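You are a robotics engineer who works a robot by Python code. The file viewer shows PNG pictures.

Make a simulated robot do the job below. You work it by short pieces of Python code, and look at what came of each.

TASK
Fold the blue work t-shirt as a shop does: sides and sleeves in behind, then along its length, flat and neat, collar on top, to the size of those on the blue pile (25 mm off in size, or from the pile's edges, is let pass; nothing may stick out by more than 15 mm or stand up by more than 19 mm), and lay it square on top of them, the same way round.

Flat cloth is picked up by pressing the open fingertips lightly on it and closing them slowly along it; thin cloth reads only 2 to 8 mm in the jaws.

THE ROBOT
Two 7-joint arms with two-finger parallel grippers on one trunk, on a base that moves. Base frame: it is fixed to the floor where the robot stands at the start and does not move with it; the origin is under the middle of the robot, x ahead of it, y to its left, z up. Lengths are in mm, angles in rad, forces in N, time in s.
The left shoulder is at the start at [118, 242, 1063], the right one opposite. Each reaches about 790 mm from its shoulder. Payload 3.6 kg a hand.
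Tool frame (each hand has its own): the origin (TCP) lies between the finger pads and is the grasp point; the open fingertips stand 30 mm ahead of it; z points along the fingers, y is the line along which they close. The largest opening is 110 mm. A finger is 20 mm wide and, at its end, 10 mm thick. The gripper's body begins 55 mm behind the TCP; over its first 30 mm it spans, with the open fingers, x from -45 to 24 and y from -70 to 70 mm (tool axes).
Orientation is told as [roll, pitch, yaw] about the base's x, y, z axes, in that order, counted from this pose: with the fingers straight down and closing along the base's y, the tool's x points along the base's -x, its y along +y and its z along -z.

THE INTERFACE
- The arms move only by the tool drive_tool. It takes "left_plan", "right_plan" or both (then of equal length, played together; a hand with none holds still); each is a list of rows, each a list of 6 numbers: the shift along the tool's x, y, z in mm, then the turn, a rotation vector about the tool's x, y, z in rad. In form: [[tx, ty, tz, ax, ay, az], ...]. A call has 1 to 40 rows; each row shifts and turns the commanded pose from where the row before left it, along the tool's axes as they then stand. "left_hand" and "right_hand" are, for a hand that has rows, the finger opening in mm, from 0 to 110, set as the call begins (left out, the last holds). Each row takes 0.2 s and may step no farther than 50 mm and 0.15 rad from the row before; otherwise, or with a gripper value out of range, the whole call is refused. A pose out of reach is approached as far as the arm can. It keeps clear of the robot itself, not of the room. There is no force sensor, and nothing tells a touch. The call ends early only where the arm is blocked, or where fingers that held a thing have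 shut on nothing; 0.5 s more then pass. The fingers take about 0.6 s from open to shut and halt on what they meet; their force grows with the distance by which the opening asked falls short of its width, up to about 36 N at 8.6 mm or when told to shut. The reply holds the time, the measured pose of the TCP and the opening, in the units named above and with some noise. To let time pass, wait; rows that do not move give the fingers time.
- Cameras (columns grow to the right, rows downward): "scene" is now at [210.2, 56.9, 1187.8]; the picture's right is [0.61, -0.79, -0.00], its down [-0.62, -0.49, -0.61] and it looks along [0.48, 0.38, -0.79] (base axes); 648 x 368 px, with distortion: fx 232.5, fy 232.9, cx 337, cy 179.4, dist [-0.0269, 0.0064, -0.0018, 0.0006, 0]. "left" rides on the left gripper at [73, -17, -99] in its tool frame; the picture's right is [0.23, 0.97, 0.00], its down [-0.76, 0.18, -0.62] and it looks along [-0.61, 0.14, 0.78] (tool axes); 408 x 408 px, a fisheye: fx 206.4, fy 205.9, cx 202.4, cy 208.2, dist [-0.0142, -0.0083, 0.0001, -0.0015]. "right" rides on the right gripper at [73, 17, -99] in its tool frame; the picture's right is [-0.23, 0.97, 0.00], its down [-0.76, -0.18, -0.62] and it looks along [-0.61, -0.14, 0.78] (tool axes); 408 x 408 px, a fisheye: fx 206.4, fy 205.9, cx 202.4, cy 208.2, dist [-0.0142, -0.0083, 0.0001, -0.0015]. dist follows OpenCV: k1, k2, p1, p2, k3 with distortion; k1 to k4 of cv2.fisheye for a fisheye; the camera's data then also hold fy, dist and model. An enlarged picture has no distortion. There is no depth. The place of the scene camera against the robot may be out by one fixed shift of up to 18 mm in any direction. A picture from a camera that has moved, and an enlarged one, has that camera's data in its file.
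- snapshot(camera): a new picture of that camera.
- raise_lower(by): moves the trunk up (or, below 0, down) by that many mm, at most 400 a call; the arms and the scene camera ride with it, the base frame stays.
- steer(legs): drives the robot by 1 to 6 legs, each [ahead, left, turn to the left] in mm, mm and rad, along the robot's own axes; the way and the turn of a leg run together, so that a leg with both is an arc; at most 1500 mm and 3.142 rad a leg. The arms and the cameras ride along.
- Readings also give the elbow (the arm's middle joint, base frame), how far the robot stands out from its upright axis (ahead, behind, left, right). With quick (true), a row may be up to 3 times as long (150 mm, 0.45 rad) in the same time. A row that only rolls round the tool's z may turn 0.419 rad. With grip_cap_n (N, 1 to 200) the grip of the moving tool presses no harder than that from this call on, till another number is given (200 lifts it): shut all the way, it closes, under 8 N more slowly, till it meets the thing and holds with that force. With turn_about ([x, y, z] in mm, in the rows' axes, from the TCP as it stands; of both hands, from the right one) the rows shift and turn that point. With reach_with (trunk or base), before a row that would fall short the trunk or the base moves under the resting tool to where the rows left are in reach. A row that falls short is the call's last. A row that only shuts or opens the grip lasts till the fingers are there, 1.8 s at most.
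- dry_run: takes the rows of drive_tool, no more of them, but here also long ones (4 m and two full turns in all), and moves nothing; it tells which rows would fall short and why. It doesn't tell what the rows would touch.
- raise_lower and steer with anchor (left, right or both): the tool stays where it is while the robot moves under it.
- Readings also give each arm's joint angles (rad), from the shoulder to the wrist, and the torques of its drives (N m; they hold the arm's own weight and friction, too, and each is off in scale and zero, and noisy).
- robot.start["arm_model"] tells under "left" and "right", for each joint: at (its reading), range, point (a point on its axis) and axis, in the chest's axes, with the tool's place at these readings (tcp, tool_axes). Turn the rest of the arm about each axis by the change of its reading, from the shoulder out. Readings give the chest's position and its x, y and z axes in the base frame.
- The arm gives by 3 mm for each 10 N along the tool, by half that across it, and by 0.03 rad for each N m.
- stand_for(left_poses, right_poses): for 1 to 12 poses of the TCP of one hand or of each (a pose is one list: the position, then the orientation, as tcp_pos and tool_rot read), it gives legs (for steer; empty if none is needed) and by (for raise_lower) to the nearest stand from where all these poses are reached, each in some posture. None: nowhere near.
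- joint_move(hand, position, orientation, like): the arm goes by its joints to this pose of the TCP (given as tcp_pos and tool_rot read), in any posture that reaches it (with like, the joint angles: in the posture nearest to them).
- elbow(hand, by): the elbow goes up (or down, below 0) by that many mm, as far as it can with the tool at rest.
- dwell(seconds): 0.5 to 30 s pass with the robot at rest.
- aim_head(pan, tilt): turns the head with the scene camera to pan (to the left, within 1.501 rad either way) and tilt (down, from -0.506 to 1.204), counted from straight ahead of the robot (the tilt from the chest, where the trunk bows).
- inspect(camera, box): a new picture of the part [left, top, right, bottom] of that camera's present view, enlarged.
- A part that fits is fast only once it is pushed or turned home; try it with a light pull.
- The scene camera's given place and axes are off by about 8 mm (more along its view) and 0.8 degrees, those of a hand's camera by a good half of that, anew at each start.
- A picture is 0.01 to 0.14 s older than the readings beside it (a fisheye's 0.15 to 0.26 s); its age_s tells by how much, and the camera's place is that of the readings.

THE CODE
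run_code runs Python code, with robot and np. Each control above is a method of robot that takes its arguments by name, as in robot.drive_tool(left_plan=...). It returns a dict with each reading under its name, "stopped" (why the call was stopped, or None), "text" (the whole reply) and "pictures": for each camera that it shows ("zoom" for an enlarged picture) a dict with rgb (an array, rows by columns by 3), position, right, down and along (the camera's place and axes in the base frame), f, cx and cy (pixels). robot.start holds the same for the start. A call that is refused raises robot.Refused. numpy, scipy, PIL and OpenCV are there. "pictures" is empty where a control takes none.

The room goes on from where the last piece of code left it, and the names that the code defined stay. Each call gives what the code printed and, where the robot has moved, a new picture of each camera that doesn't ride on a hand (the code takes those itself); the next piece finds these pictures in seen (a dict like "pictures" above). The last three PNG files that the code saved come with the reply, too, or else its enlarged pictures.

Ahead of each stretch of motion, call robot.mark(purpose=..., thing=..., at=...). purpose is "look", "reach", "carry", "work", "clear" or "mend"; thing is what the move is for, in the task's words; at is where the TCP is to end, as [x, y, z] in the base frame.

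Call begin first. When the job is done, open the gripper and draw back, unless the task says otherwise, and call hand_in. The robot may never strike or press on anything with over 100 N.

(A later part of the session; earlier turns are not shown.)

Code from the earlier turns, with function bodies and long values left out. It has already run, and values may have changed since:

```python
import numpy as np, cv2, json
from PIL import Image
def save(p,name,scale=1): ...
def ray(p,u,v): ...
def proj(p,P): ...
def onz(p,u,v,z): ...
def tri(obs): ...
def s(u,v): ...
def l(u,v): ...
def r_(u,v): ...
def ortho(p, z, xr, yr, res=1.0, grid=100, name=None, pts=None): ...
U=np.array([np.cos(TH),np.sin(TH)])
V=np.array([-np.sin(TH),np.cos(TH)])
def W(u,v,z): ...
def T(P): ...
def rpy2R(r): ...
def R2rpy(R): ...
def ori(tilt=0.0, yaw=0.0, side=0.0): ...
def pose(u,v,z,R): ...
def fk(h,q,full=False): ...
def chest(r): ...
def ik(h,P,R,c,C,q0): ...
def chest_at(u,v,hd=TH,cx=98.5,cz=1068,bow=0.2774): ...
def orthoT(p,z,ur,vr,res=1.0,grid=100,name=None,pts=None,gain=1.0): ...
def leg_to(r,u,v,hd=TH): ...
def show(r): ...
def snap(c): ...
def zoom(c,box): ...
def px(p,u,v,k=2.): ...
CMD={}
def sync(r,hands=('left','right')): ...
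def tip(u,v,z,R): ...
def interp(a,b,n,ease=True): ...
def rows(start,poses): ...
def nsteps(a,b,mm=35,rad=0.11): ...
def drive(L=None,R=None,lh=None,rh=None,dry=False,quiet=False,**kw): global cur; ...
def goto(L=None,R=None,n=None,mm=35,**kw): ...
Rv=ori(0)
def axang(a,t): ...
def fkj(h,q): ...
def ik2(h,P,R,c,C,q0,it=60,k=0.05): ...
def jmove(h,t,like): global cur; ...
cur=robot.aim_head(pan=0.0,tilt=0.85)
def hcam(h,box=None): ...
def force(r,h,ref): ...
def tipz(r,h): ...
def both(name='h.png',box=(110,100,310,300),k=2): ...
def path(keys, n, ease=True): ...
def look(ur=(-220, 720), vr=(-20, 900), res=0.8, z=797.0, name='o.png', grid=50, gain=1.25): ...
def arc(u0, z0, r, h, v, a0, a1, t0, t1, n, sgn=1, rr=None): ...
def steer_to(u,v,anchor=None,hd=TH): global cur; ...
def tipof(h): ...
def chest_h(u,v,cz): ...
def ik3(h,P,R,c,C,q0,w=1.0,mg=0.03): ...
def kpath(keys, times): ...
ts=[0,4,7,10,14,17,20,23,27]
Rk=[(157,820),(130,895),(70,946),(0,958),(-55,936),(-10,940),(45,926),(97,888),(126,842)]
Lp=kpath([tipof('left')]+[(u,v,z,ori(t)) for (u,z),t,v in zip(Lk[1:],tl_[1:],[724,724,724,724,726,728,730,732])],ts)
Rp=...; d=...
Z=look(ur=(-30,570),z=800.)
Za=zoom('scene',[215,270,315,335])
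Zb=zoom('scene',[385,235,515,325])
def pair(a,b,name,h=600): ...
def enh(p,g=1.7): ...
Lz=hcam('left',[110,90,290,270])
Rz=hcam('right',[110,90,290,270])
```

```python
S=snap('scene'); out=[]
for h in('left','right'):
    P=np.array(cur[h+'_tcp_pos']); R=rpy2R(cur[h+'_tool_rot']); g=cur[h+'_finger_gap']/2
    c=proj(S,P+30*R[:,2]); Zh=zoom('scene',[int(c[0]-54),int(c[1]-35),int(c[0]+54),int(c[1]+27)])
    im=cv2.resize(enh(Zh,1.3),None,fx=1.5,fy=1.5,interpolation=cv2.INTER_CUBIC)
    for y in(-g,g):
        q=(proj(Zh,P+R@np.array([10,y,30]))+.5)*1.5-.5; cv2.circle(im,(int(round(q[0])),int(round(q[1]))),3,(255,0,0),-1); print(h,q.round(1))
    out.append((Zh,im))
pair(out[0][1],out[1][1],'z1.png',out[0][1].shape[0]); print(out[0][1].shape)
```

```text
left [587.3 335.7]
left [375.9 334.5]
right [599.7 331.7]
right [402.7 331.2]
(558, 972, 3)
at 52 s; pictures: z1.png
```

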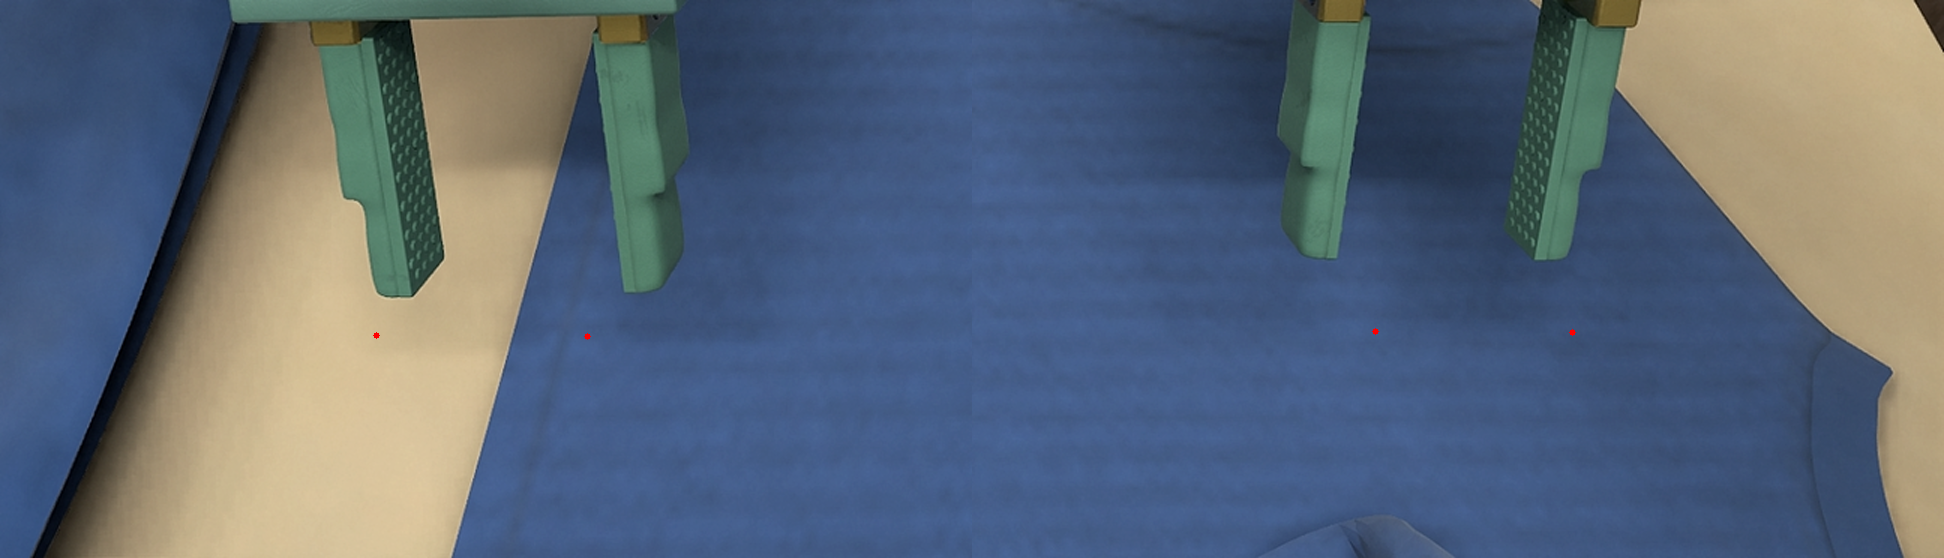

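```python
OFF={}
for (Zh,_),h,pp,dz in zip(out,('left','right'),([(624,291),(412,296)],[(1535-972,259),(1337-972,258)]),(2.5,-2)):
    P=np.array(cur[h+'_tcp_pos']); R=rpy2R(cur[h+'_tool_rot']); g=cur[h+'_finger_gap']/2; o=[]
    for y,q in zip((-g,g),pp):
        X=P+R@np.array([10,y,30]); Y=onz(*px(Zh,*q,1.5),X[2]-dz); o.append(T(X)-T(Y))
    OFF[h]=np.mean(o,0); print(h,np.round(o,1))
def shifted(p,h):
    q=dict(p); o=OFF[h]; q['position']=p['position']-np.r_[o[0]*U+o[1]*V,o[2]]; return q
ka=560/Za['rgb'].shape[0]; kb=560/Zb['rgb'].shape[0]; kl=800/408; wa=int(Za['rgb'].shape[1]*ka)
Ls=shifted(Lz,'left'); Rs=shifted(Rz,'right')
for k,o in {'hem corner':[px(Za,235,336,ka),px(Ls,488,85,kl)],'hem bend':[px(Za,229,185,ka),px(Ls,496,245,kl)],'fold corner':[px(Za,145,427,ka),px(Ls,560,58,kl)],
  'apex':[px(Zb,1335-wa,97,kb),px(Rs,1225-800,242,kl)]}.items():
    X,e=tri(o); print(k,T(X),e)
```

```text
left [[-13.    5.6   2.5]
 [-11.3   4.8   2.5]]
right [[-22.   -3.9  -2. ]
 [-22.2  -5.4  -2. ]]
hem corner [ 56.2 745.  812.7] [1.5 1.5]
hem bend [ 96.4 758.6 807.1] [0.2 0.2]
fold corner [ 36.9 766.7 802. ] [1.1 1.1]
apex [196.6 261.2 813.2] [1.5 1.5]
at 52 s; pictures: none, as the robot has not moved
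```

```python
def LT(u,v,z,R=None): o=OFF['left']; return (u+o[0],v+o[1],z+o[2],Rv if R is None else R)
def RT(u,v,z,R=None): o=OFF['right']; return (u+o[0],v+o[1],z+o[2],Rv if R is None else R)
robot.mark(purpose="work",thing="smooth the near flap and sleeve of the blue work t-shirt",at=list(map(float,tip(*LT(155,752,806.5))[0])))
ts=[0,5,8,10]
Lp=kpath([tipof('left'),LT(60,724,860,ori(-.12)),LT(39,721,828),LT(39,721,806.5)],ts)
Rp=kpath([tipof('right'),RT(130,252,860,ori(-.12)),RT(108,252,828),RT(108,252,806.5)],ts)
a=drive(Lp,Rp,lh=32,rh=50)
both('h0.png')
```

```text
t 54.3 stop None base [-210.4  513.1] -0.004 chest [-182.5  510.  1268.7] bow 0.084
  left tcp [ 26.4 725.7 838.9] tip [ 26.5 725.7 808.9] rot [ 0.    -0.003 -0.   ] gap 31.5 q [ 0.82  0.98 -1.64  2.28  1.16 -1.59  1.9 ] tq [5.3, 3.93, 5.19, 3.99, 0.02, 0.06, -0.05]
  right tcp [ 85.8 247.2 835.1] tip [ 85.7 247.1 805.1] rot [-0.002  0.004  0.002] gap 50.1 q [ 0.5   1.   -1.1   2.11  1.31 -1.66  1.53] tq [8.07, 8.42, 3.78, 4.92, -0.1, 0.05, 0.08]
at 54 s; pictures: scene, h0.png
```

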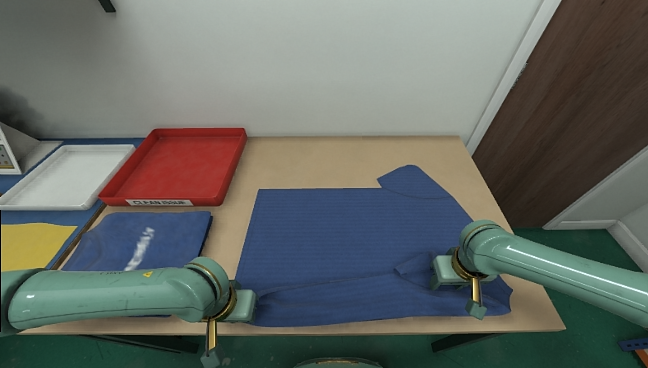

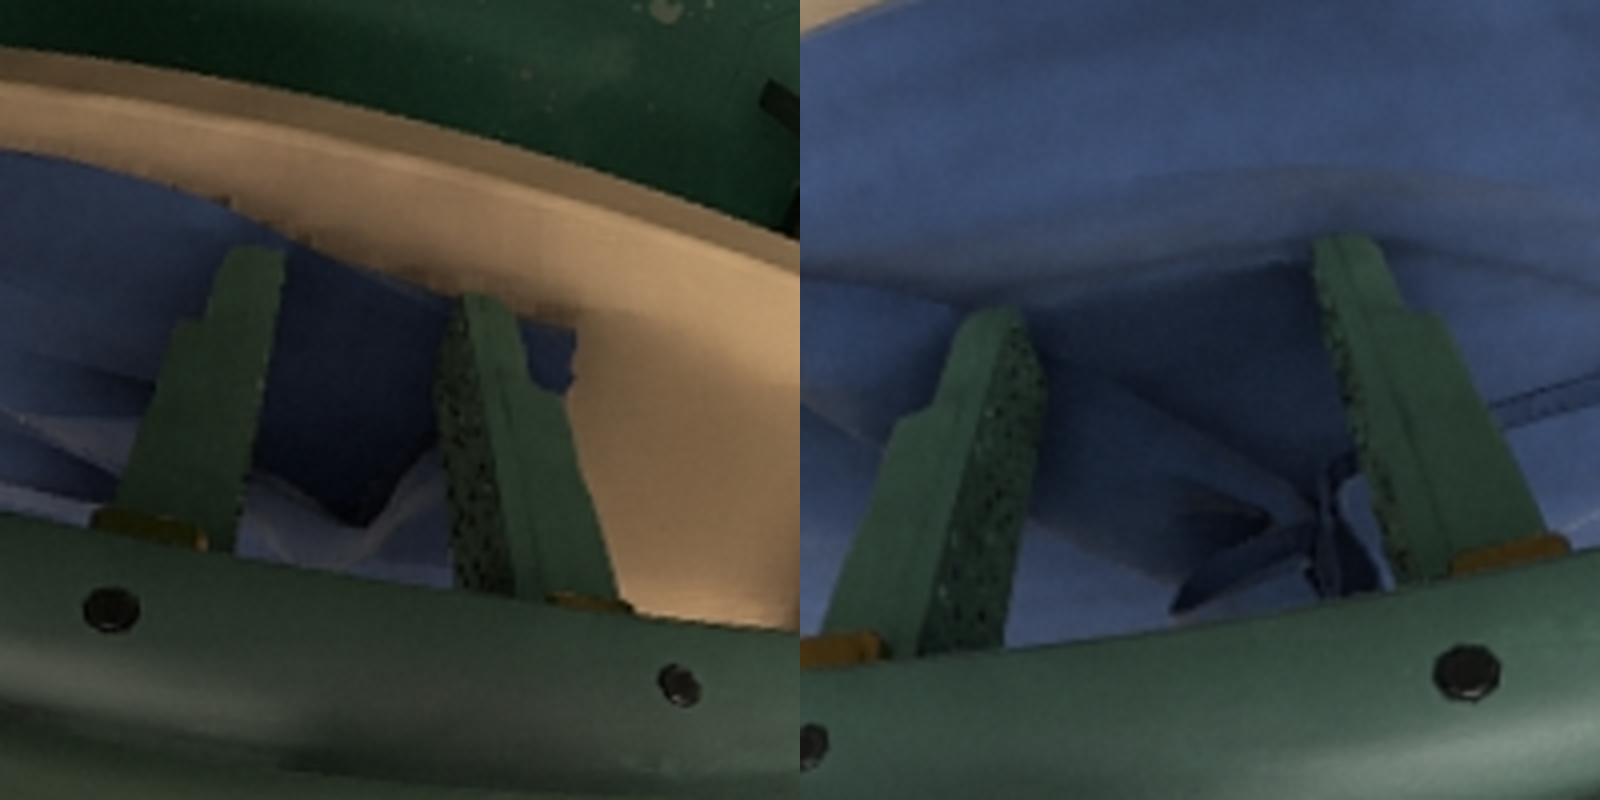

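```python
ts=[0,5,10,12]
Lp=kpath([tipof('left'),LT(95,736,806.5),LT(152,752,806.5),LT(175,756,830)],ts)
Rp=kpath([tipof('right'),RT(190,252,806.5),RT(280,250,806.5),RT(305,250,830)],ts)
a=drive(Lp,Rp)
Z=look(ur=(-30,570),z=800.); both()
```

```text
t 57.8 stop None base [-210.4  513.1] -0.004 chest [-182.2  510.1 1268.7] bow 0.085
  left tcp [162.5 760.8 862.4] tip [162.5 760.8 832.4] rot [-0.002  0.     0.002] gap 31.7 q [ 1.02  0.94 -1.5   1.93  1.5  -1.54  1.51] tq [7.51, 3.73, 7.72, 2.36, 0.01, 0.01, -0.04]
  right tcp [283.1 244.7 858.5] tip [283.2 244.8 828.5] rot [ 0.002 -0.002  0.003] gap 50.1 q [ 0.87  0.64 -1.02  1.4   1.53 -1.78  1.16] tq [16.13, 4.61, 4.76, 3.9, -0.09, 0.1, 0.06]
at 58 s; pictures: scene, o.png, h.png
```

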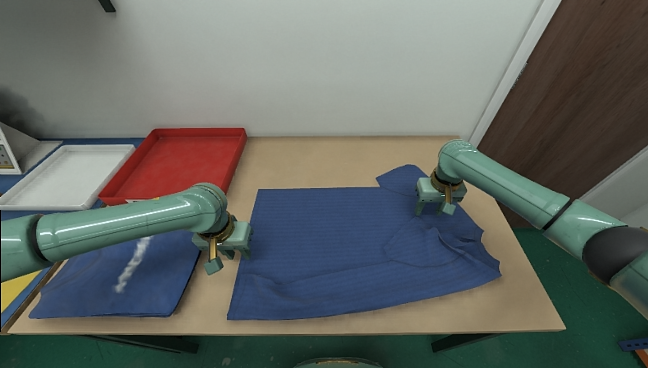

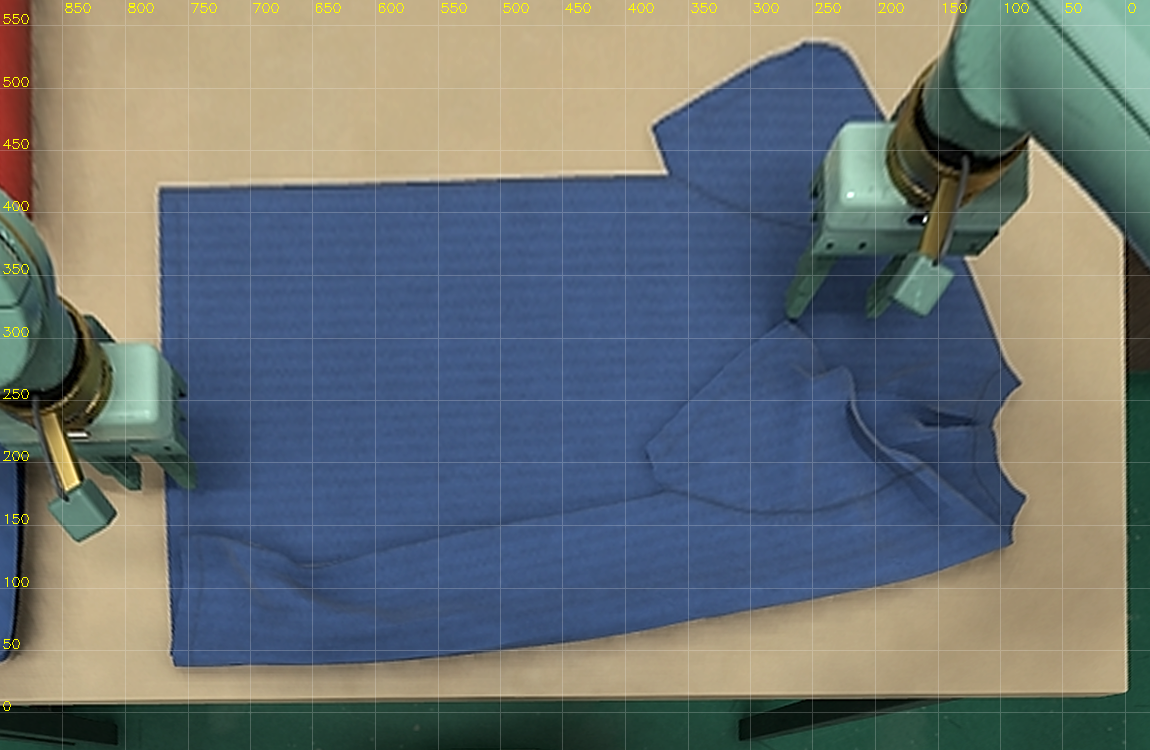

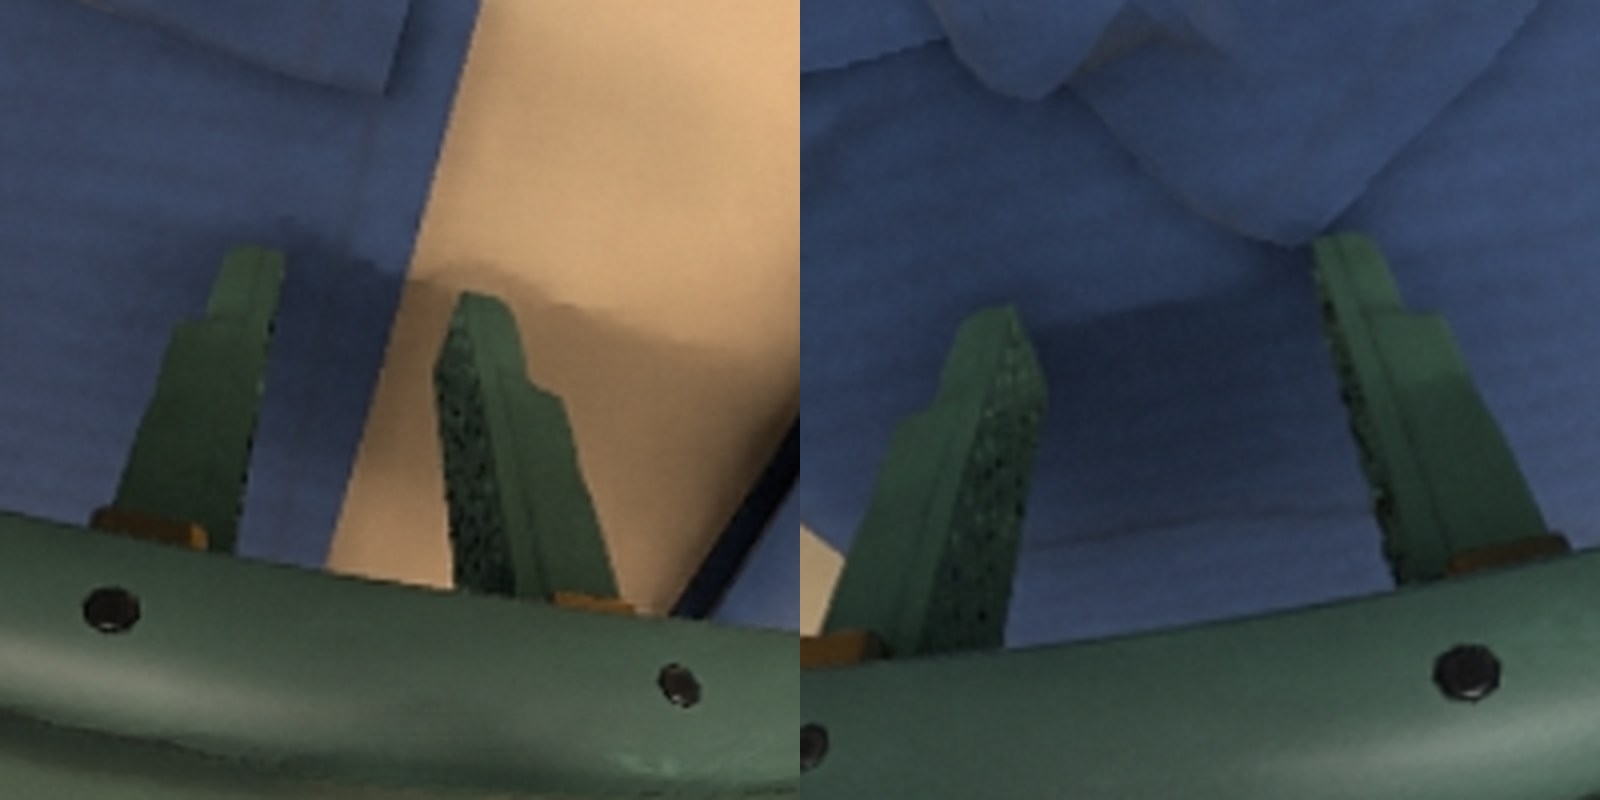

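```python
Zb=zoom('scene',[350,195,520,310]); save({'rgb':enh(Zb)},'z1.png',2.2)
Rz=hcam('right'); save({'rgb':enh(Rz)},'r.png',2.5)
orthoT(Zb,803.,(40,360),(50,420),0.35,grid=50,name='o.png',gain=1.7)
```

```text
at 58 s; pictures: z1.png, r.png, o.png
```

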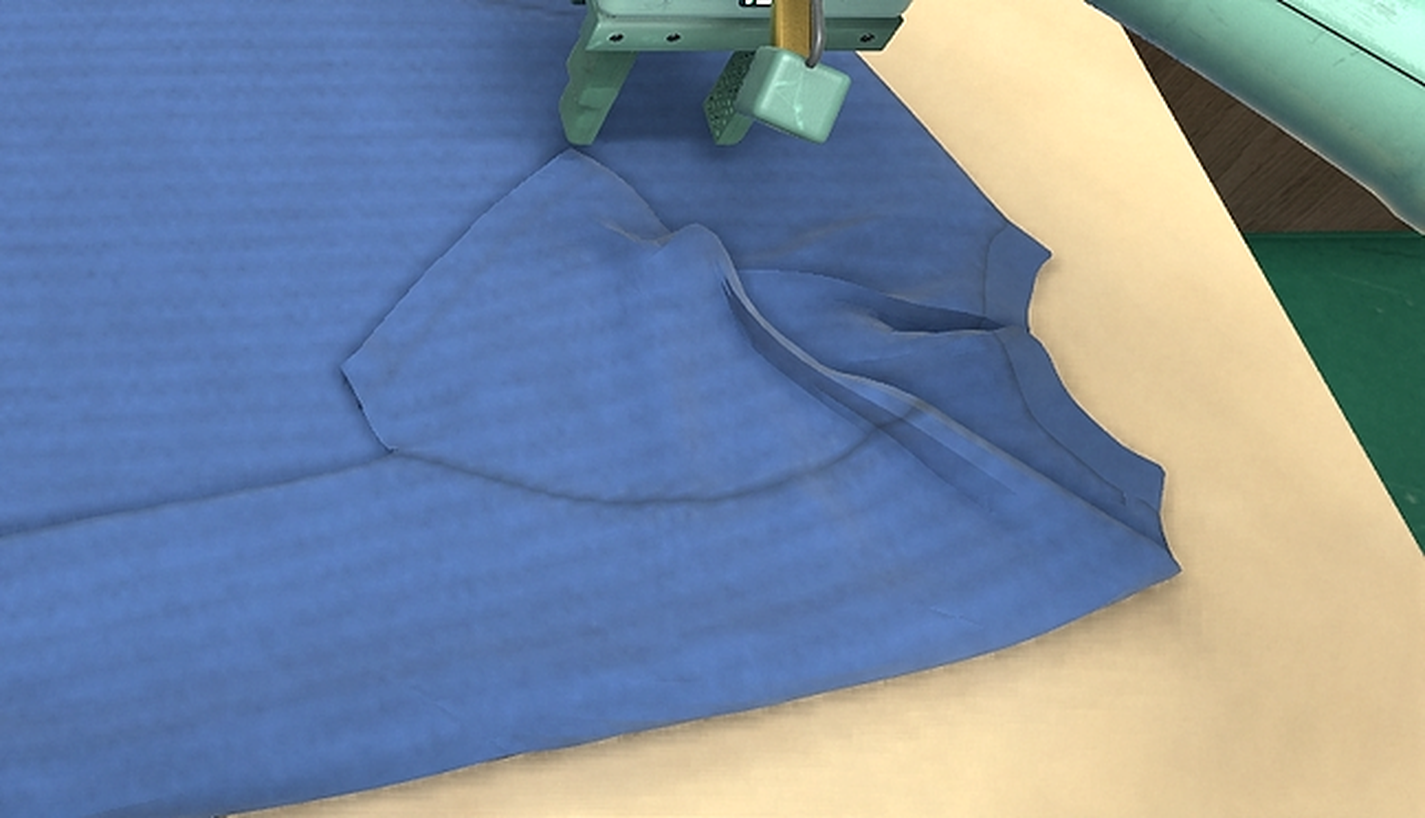

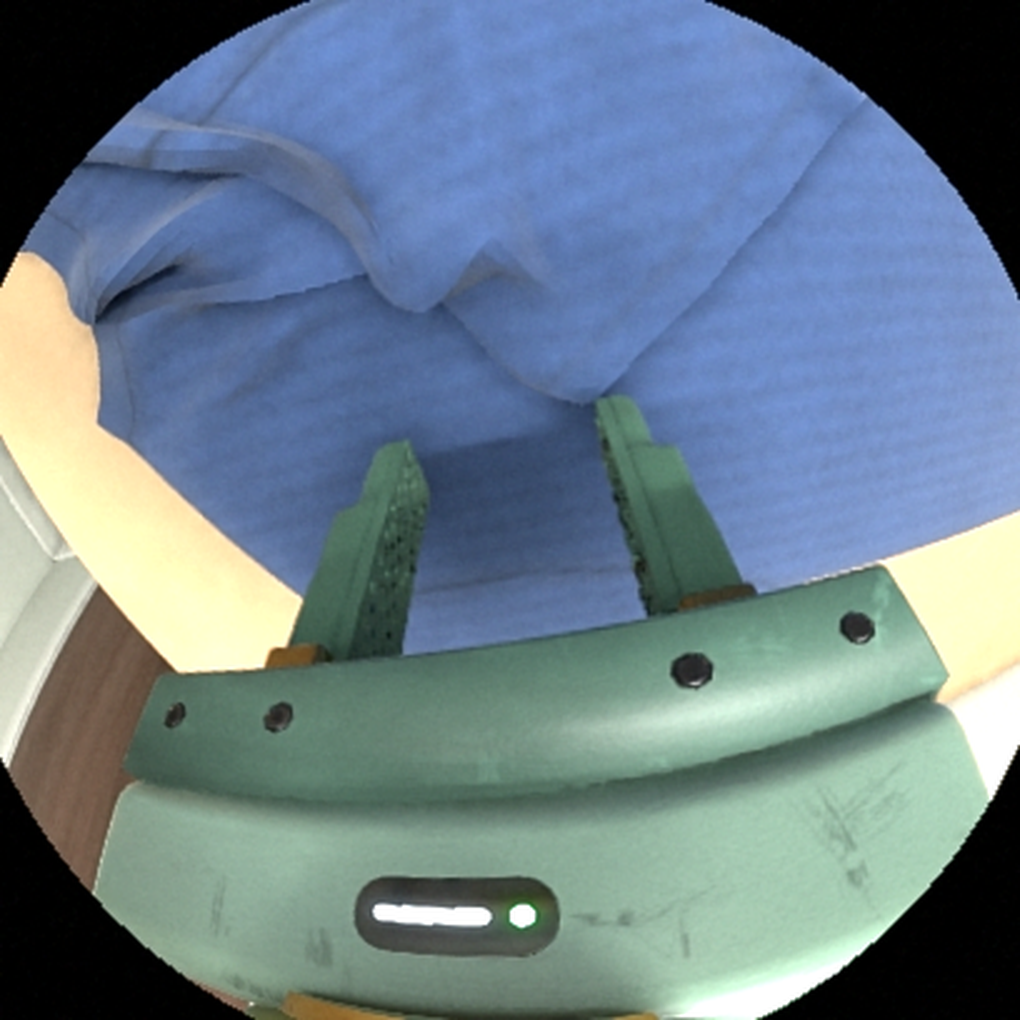

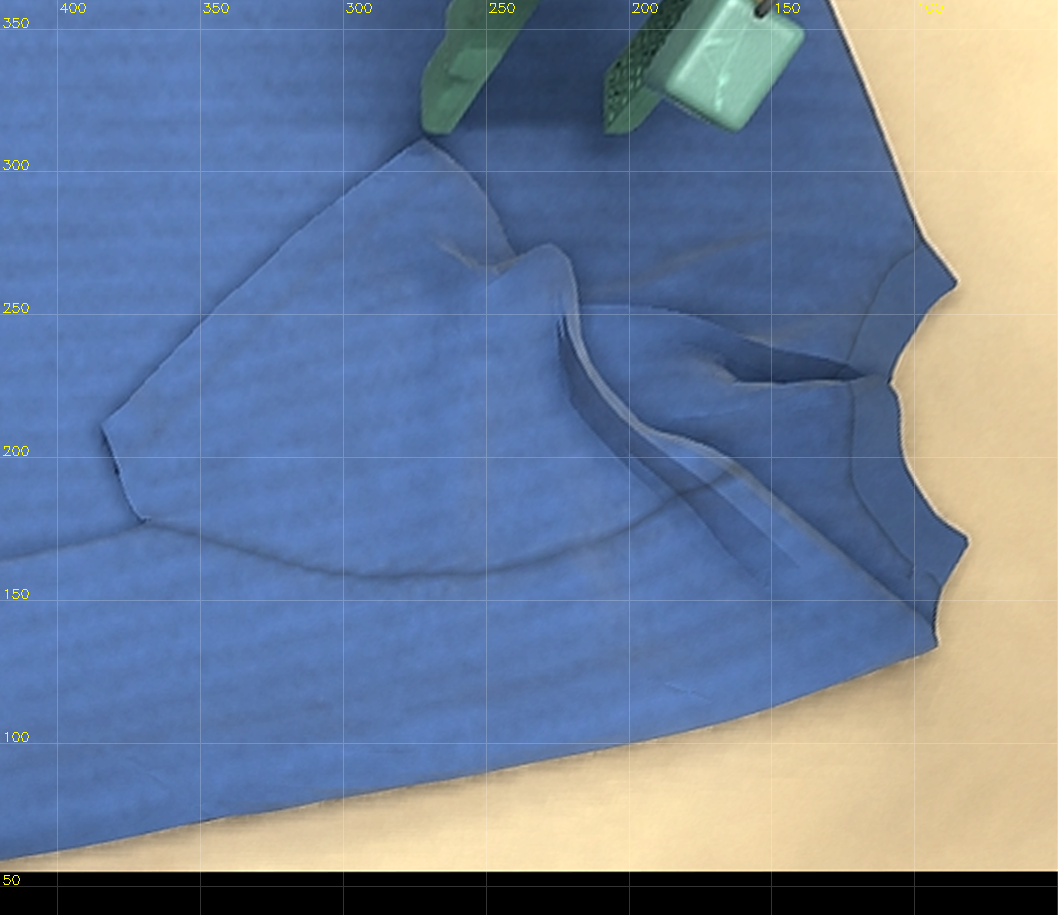

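```python
robot.mark(purpose="mend",thing="bunched shoulder of the blue work t-shirt",at=list(map(float,tip(*RT(62,143,801.5))[0])))
Ry=ori(0,0.12); Ry2=ori(0,-0.13)
Rp=kpath([tipof('right'),RT(200,180,845,ori(0,0.08)),RT(139,140,825,Ry),RT(137,139,807,Ry),RT(137,139,801.5,Ry)],[0,4,8,10,11])
a=drive(None,Rp,rh=14); both('h0.png')
```

```text
t 60.4 stop None base [-210.5  513.1] -0.004 chest [-182.9  510.5 1268.8] bow 0.084
  left tcp [162.2 761.1 862.5] tip [162.2 761.1 832.5] rot [-0.002  0.     0.002] gap 31.7 q [ 1.02  0.94 -1.5   1.93  1.5  -1.54  1.51] tq [7.49, 3.01, 7.71, 2.03, -0.01, 0.06, -0.05]
  right tcp [114.6 134.  831.4] tip [114.7 134.1 801.4] rot [ 0.003 -0.003  0.121] gap 14.1 q [ 0.45  1.2  -0.98  1.91  1.4  -1.38  0.97] tq [7.19, 12.09, 3.62, 2.69, -0.15, 0.11, 0.08]
at 60 s; pictures: scene, h0.png
```

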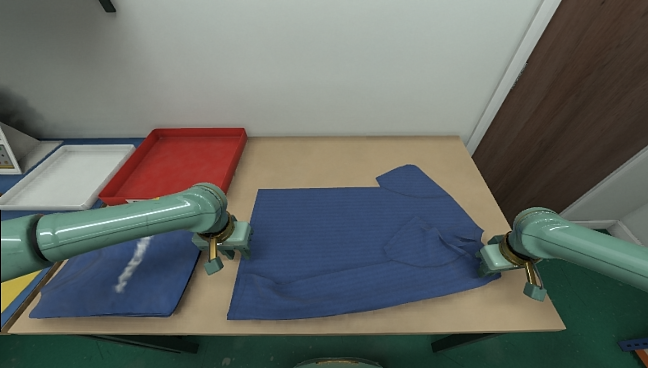

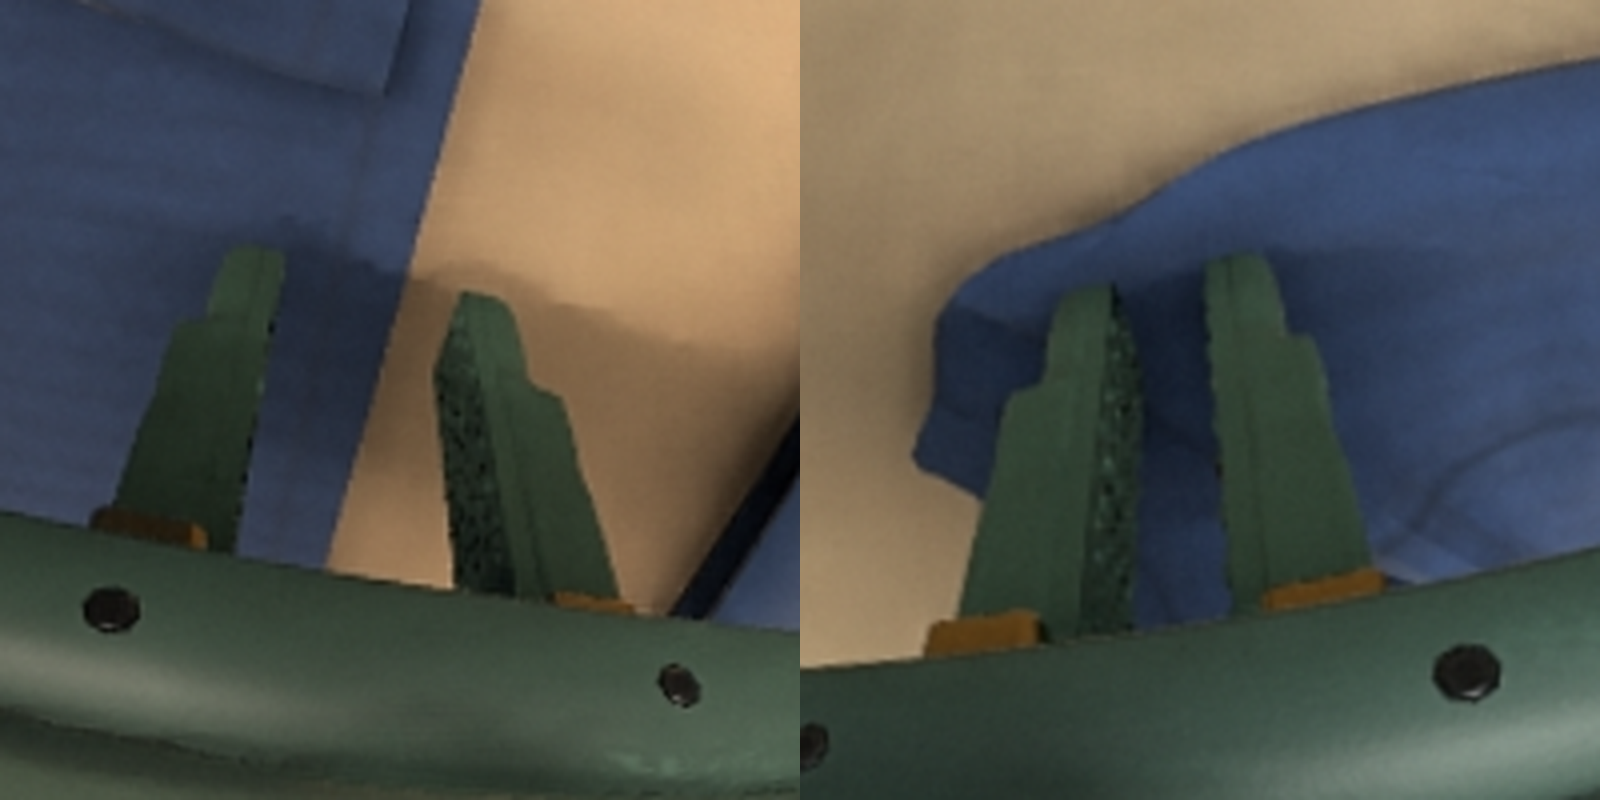

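```python
a=goto(None,tip(*RT(61,146,801.5,Ry2)),n=8)
Z=look(ur=(-30,570),z=800.); both()
```

```text
t 62.4 stop None base [-210.4  513.1] -0.004 chest [-182.6  510.5 1268.7] bow 0.084
  left tcp [162.3 761.1 862.4] tip [162.3 761.  832.4] rot [-0.002  0.     0.002] gap 31.7 q [ 1.02  0.94 -1.5   1.93  1.5  -1.54  1.51] tq [7.93, 3.62, 7.61, 2.46, 0.01, 0.01, -0.01]
  right tcp [ 40.5 141.  831.7] tip [ 40.7 140.9 801.7] rot [-0.003 -0.007 -0.127] gap 14.1 q [ 0.27  1.35 -1.02  2.13  1.2  -1.24  1.36] tq [2.77, 13.77, 2.05, 2.63, 0.24, -0.02, 0.06]
at 63 s; pictures: scene, o.png, h.png
```

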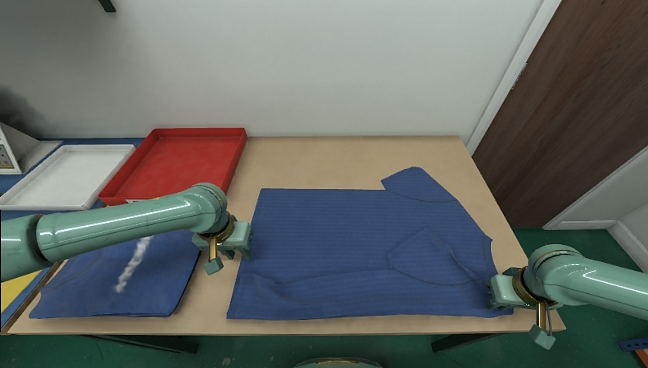

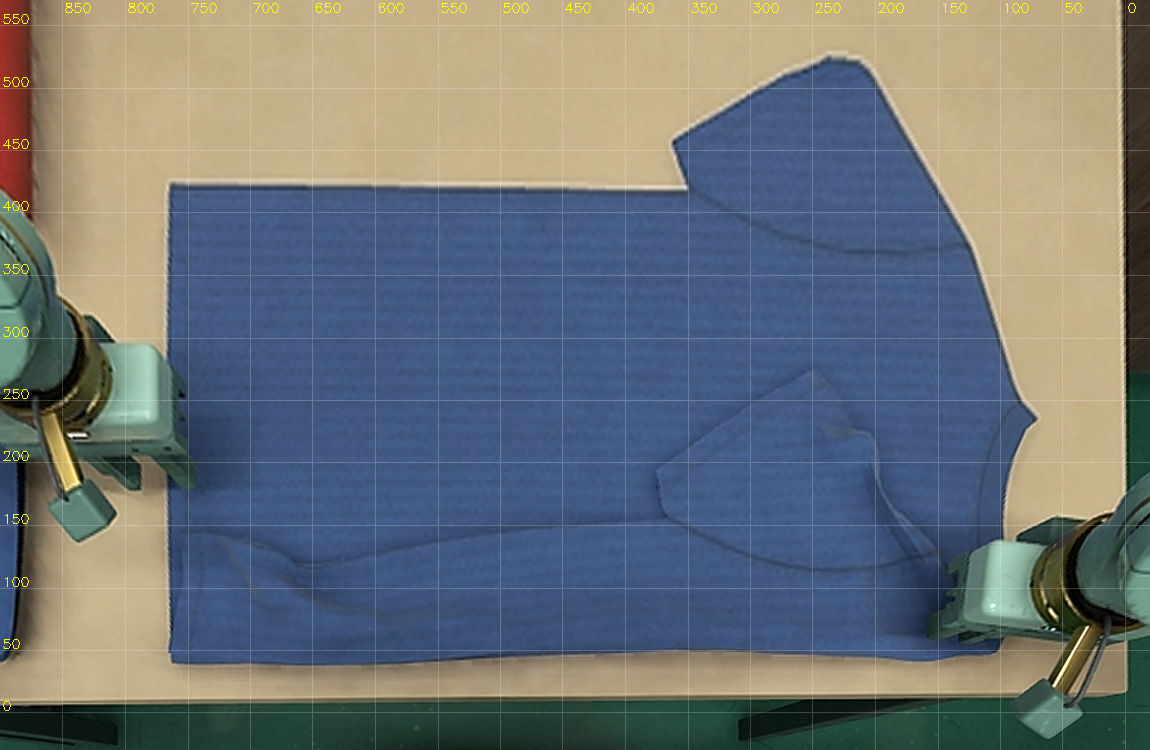

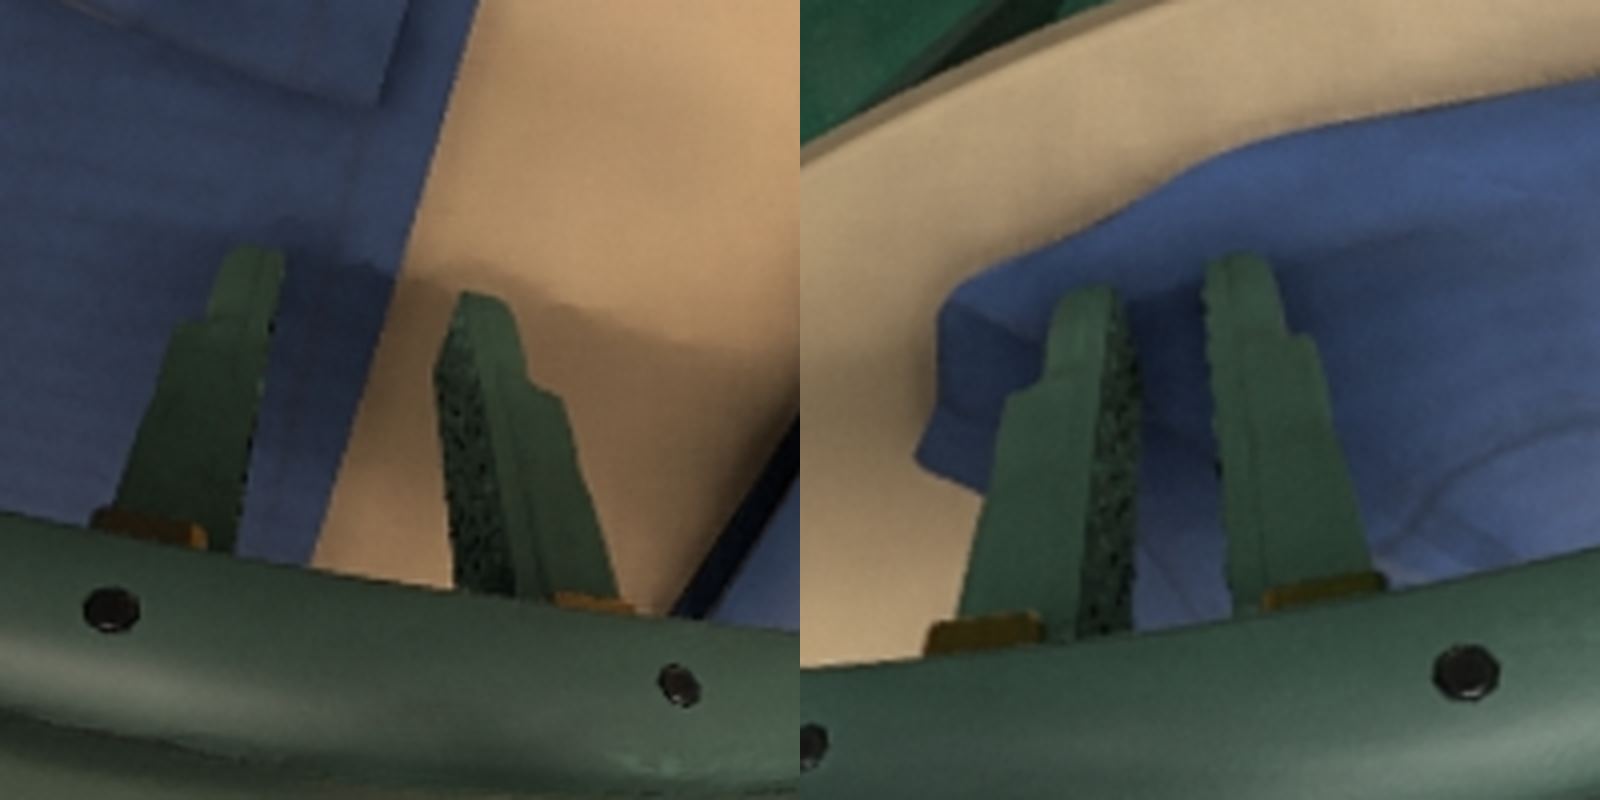

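```python
c3,C3=chest_h(-210,513,1078); c4,C4=chest_h(-210,513,1268)
for h,TT,g,e_ in(('left',LT,(398,742),(262,742)),('right',RT,(492,228),(170,228))):
  for yw in(np.pi/2,-np.pi/2):
    q=np.array(cur[h+'_joint angles']); s_=''
    for (c,C),t in(((c4,C4),TT(300,g[1],880,ori(0,yw/2))),((c4,C4),TT(300,g[1],880,ori(0,yw))),((c3,C3),TT(*g,801,ori(0,yw))),((c3,C3),TT(335,g[1],900,ori(0.3,yw))),((c4,C4),TT(335,g[1],900,ori(0.3,yw))),((c4,C4),TT(*e_,815,ori(0.8,yw)))):
        q,e,el,mg=ik2(h,*tip(*t),c,C,q,it=50); s_+=f'\n    {q.round(2)} e{e:.0f} m{mg:.2f}'
    print(h,round(yw,2),'camera side',T(W(0,0,0)+73*ori(0,yw)[:,0])[:2],s_)
```

```text
left 1.57 camera side [ -0. -73.] 
    [ 1.21  0.7  -1.42  1.51  1.75 -1.69  2.11] e0 m0.89
    [ 1.32  0.7  -1.59  1.51  1.79 -1.57  2.87] e0 m0.13
    [ 1.9   0.67 -1.83  1.47  2.13 -1.63  2.84] e0 m0.16
    [ 2.5   0.83 -2.25  2.07  1.96 -1.3   2.98] e20 m0.02
    [ 1.25  0.78 -1.5   1.67  1.42 -1.44  2.96] e0 m0.04
    [-0.11  0.19 -0.18  1.93  0.24 -1.09  2.15] e0 m0.58
left -1.57 camera side [-0. 73.] 
    [ 1.18  0.69 -1.38  1.51  1.74 -1.72  0.54] e0 m1.01
    [ 1.15  0.69 -1.34  1.51  1.73 -1.74 -0.24] e0 m1.00
    [ 1.63  0.68 -1.4   1.47  2.03 -1.93 -0.17] e0 m0.83
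    [ 1.86  0.96 -1.47  2.07  1.97 -1.87  0.14] e0 m0.44
    [ 1.19  0.77 -1.42  1.67  1.41 -1.49 -0.19] e0 m0.84
    [ 0.61  0.88 -1.34  1.93  0.22 -1.2   0.24] e0 m0.58
right 1.57 camera side [ -0. -73.] 
    [ 0.99  0.79 -1.12  1.54  1.69 -1.82  0.45] e0 m0.98
    [ 1.04  0.8  -1.19  1.54  1.71 -1.77 -0.35] e0 m0.98
    [ 1.58  0.46 -1.15  0.85  1.86 -2.01 -0.57] e0 m0.82
    [ 1.72  1.12 -1.3   2.1   1.97 -1.9   0.  ] e0 m0.41
    [ 1.11  0.9  -1.33  1.7   1.41 -1.44 -0.32] e0 m0.82
    [ 0.32  1.14 -1.3   2.14 -0.06 -1.16  0.42] e0 m0.37
right -1.57 camera side [-0. 73.] 
    [ 1.    0.79 -1.13  1.54  1.7  -1.81  2.02] e0 m0.98
    [ 1.15  0.83 -1.37  1.54  1.74 -1.66  2.78] e0 m0.22
    [ 1.66  0.48 -1.36  0.85  1.98 -1.9   2.53] e0 m0.47
    [ 2.19  1.11 -1.87  2.1   1.94 -1.6   2.98] e13 m0.02
    [ 1.19  0.91 -1.43  1.7   1.42 -1.39  2.83] e0 m0.17
    [-0.47  0.35 -0.05  2.14  0.27 -0.9   2.14] e0 m0.37
at 63 s; pictures: none, as the robot has not moved
```

```python
YL,YR=-np.pi/2,np.pi/2
robot.mark(purpose="reach",thing="far hem corner and far sleeve of the blue work t-shirt",at=list(map(float,tip(*LT(398,742,801,ori(0,YL)))[0])))
Lp=kpath([tipof('left'),LT(195,755,848,ori(0,-0.2)),LT(350,742,875,ori(0,YL))],[0,3,16])
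Rp=kpath([tipof('right'),RT(66,147,835,ori(0,-0.05)),RT(150,175,870,ori(0,0.45)),RT(350,225,875,ori(0,YR))],[0,2,6,16])
d=drive(Lp,Rp,dry=True)
if 'every row' in d['text']:
    a=drive(Lp,Rp,lh=38,rh=42)
    Zf=look(ur=(-30,570),z=800.); Zb=zoom('scene',[380,215,520,325]); save({'rgb':enh(Zb)},'z1.png',1.8)
```

```text
every row is in reach
t 66.4 stop None base [-210.5  513.1] -0.004 chest [-182.7  510.1 1268.7] bow 0.084
  left tcp [337.8 746.8 907.2] tip [337.8 746.7 877.2] rot [-0.002 -0.005 -1.569] gap 37.6 q [ 1.2   0.56 -1.34  1.2   1.74 -1.7  -0.43] tq [12.0, 0.78, 8.13, 1.26, -0.07, 0.09, -0.04]
  right tcp [327.5 220.1 903.6] tip [327.5 220.2 873.6] rot [-0.002 -0.004  1.571] gap 42.1 q [ 0.98  0.6  -0.94  1.24  1.61 -1.9  -0.49] tq [17.37, 5.33, 4.48, 4.25, -0.21, 0.12, 0.1]
at 66 s; pictures: scene, o.png, z1.png
```

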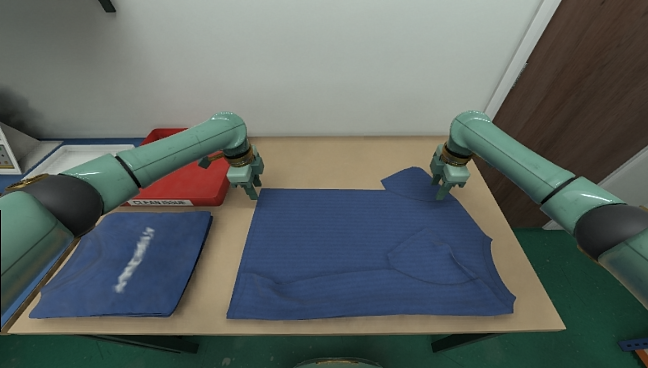

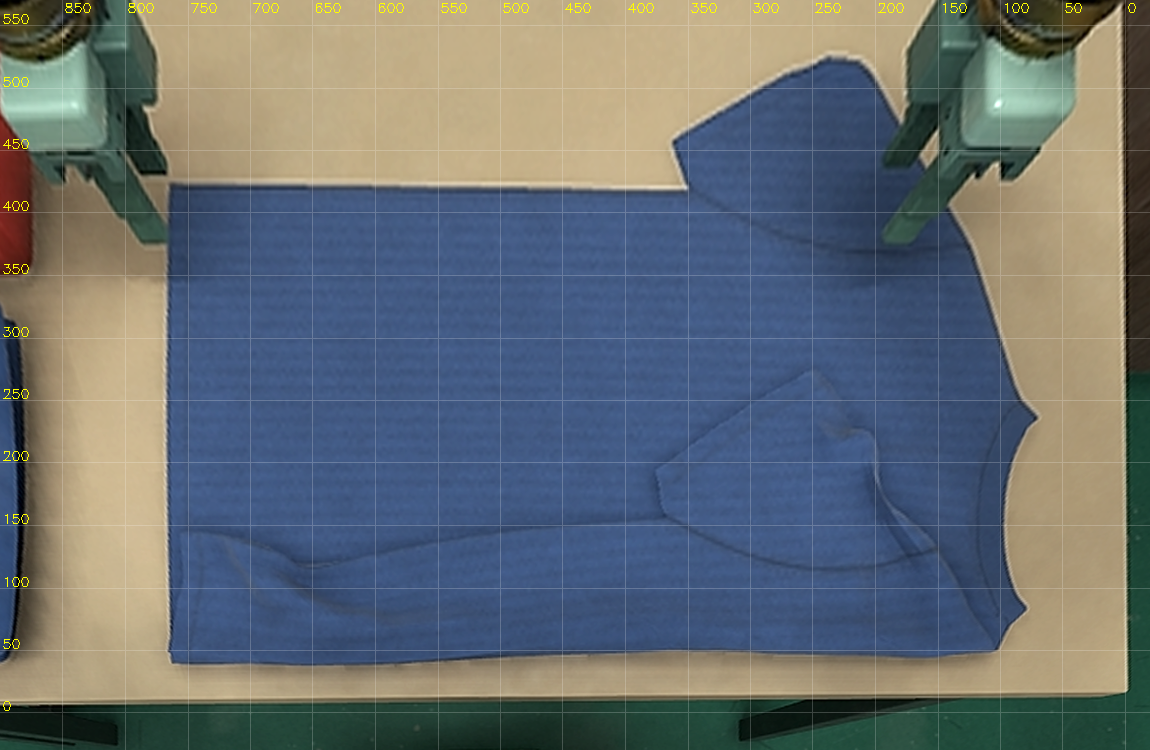

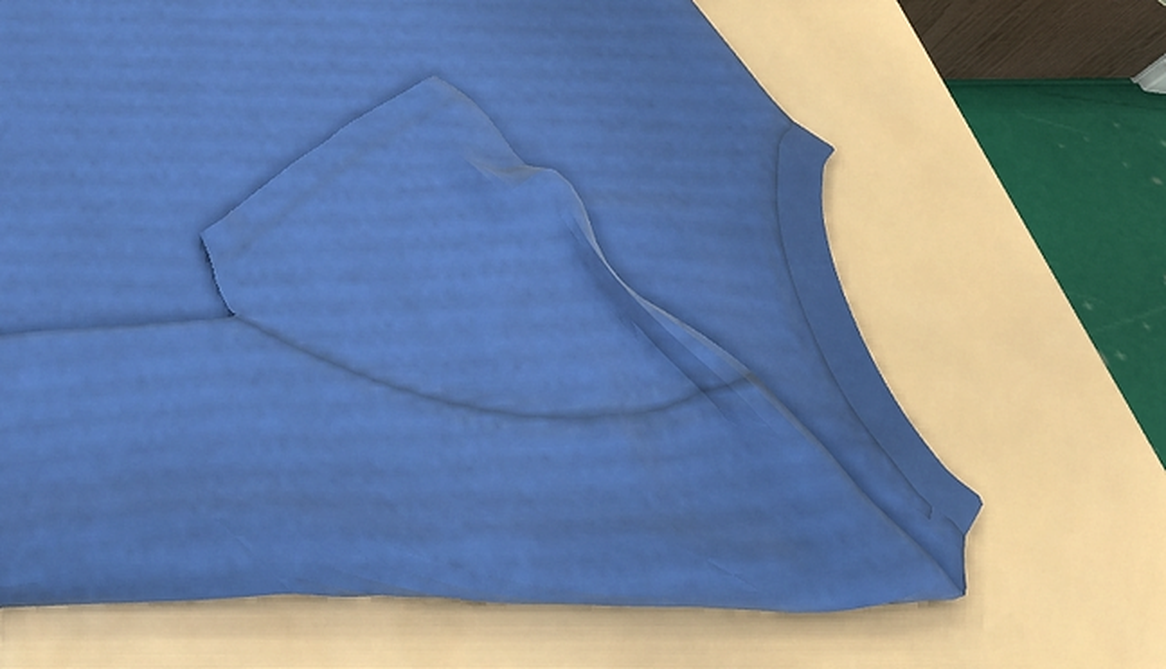

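```python
Rz=hcam('right'); Lz=hcam('left'); pair(enh(Lz,1.4),enh(Rz,1.4),'h.png',900)
for z in(803.,818.):
    i1=orthoT(Zb,z,(100,300),(100,300),0.4,grid=50,gain=1.7); i2=orthoT(shifted(Rz,'right'),z,(100,300),(100,300),0.4,grid=50,gain=1.7); pair(i1,i2,f'o{int(z)}.png',500)
```

```text
at 66 s; pictures: h.png, o803.png, o818.png
```

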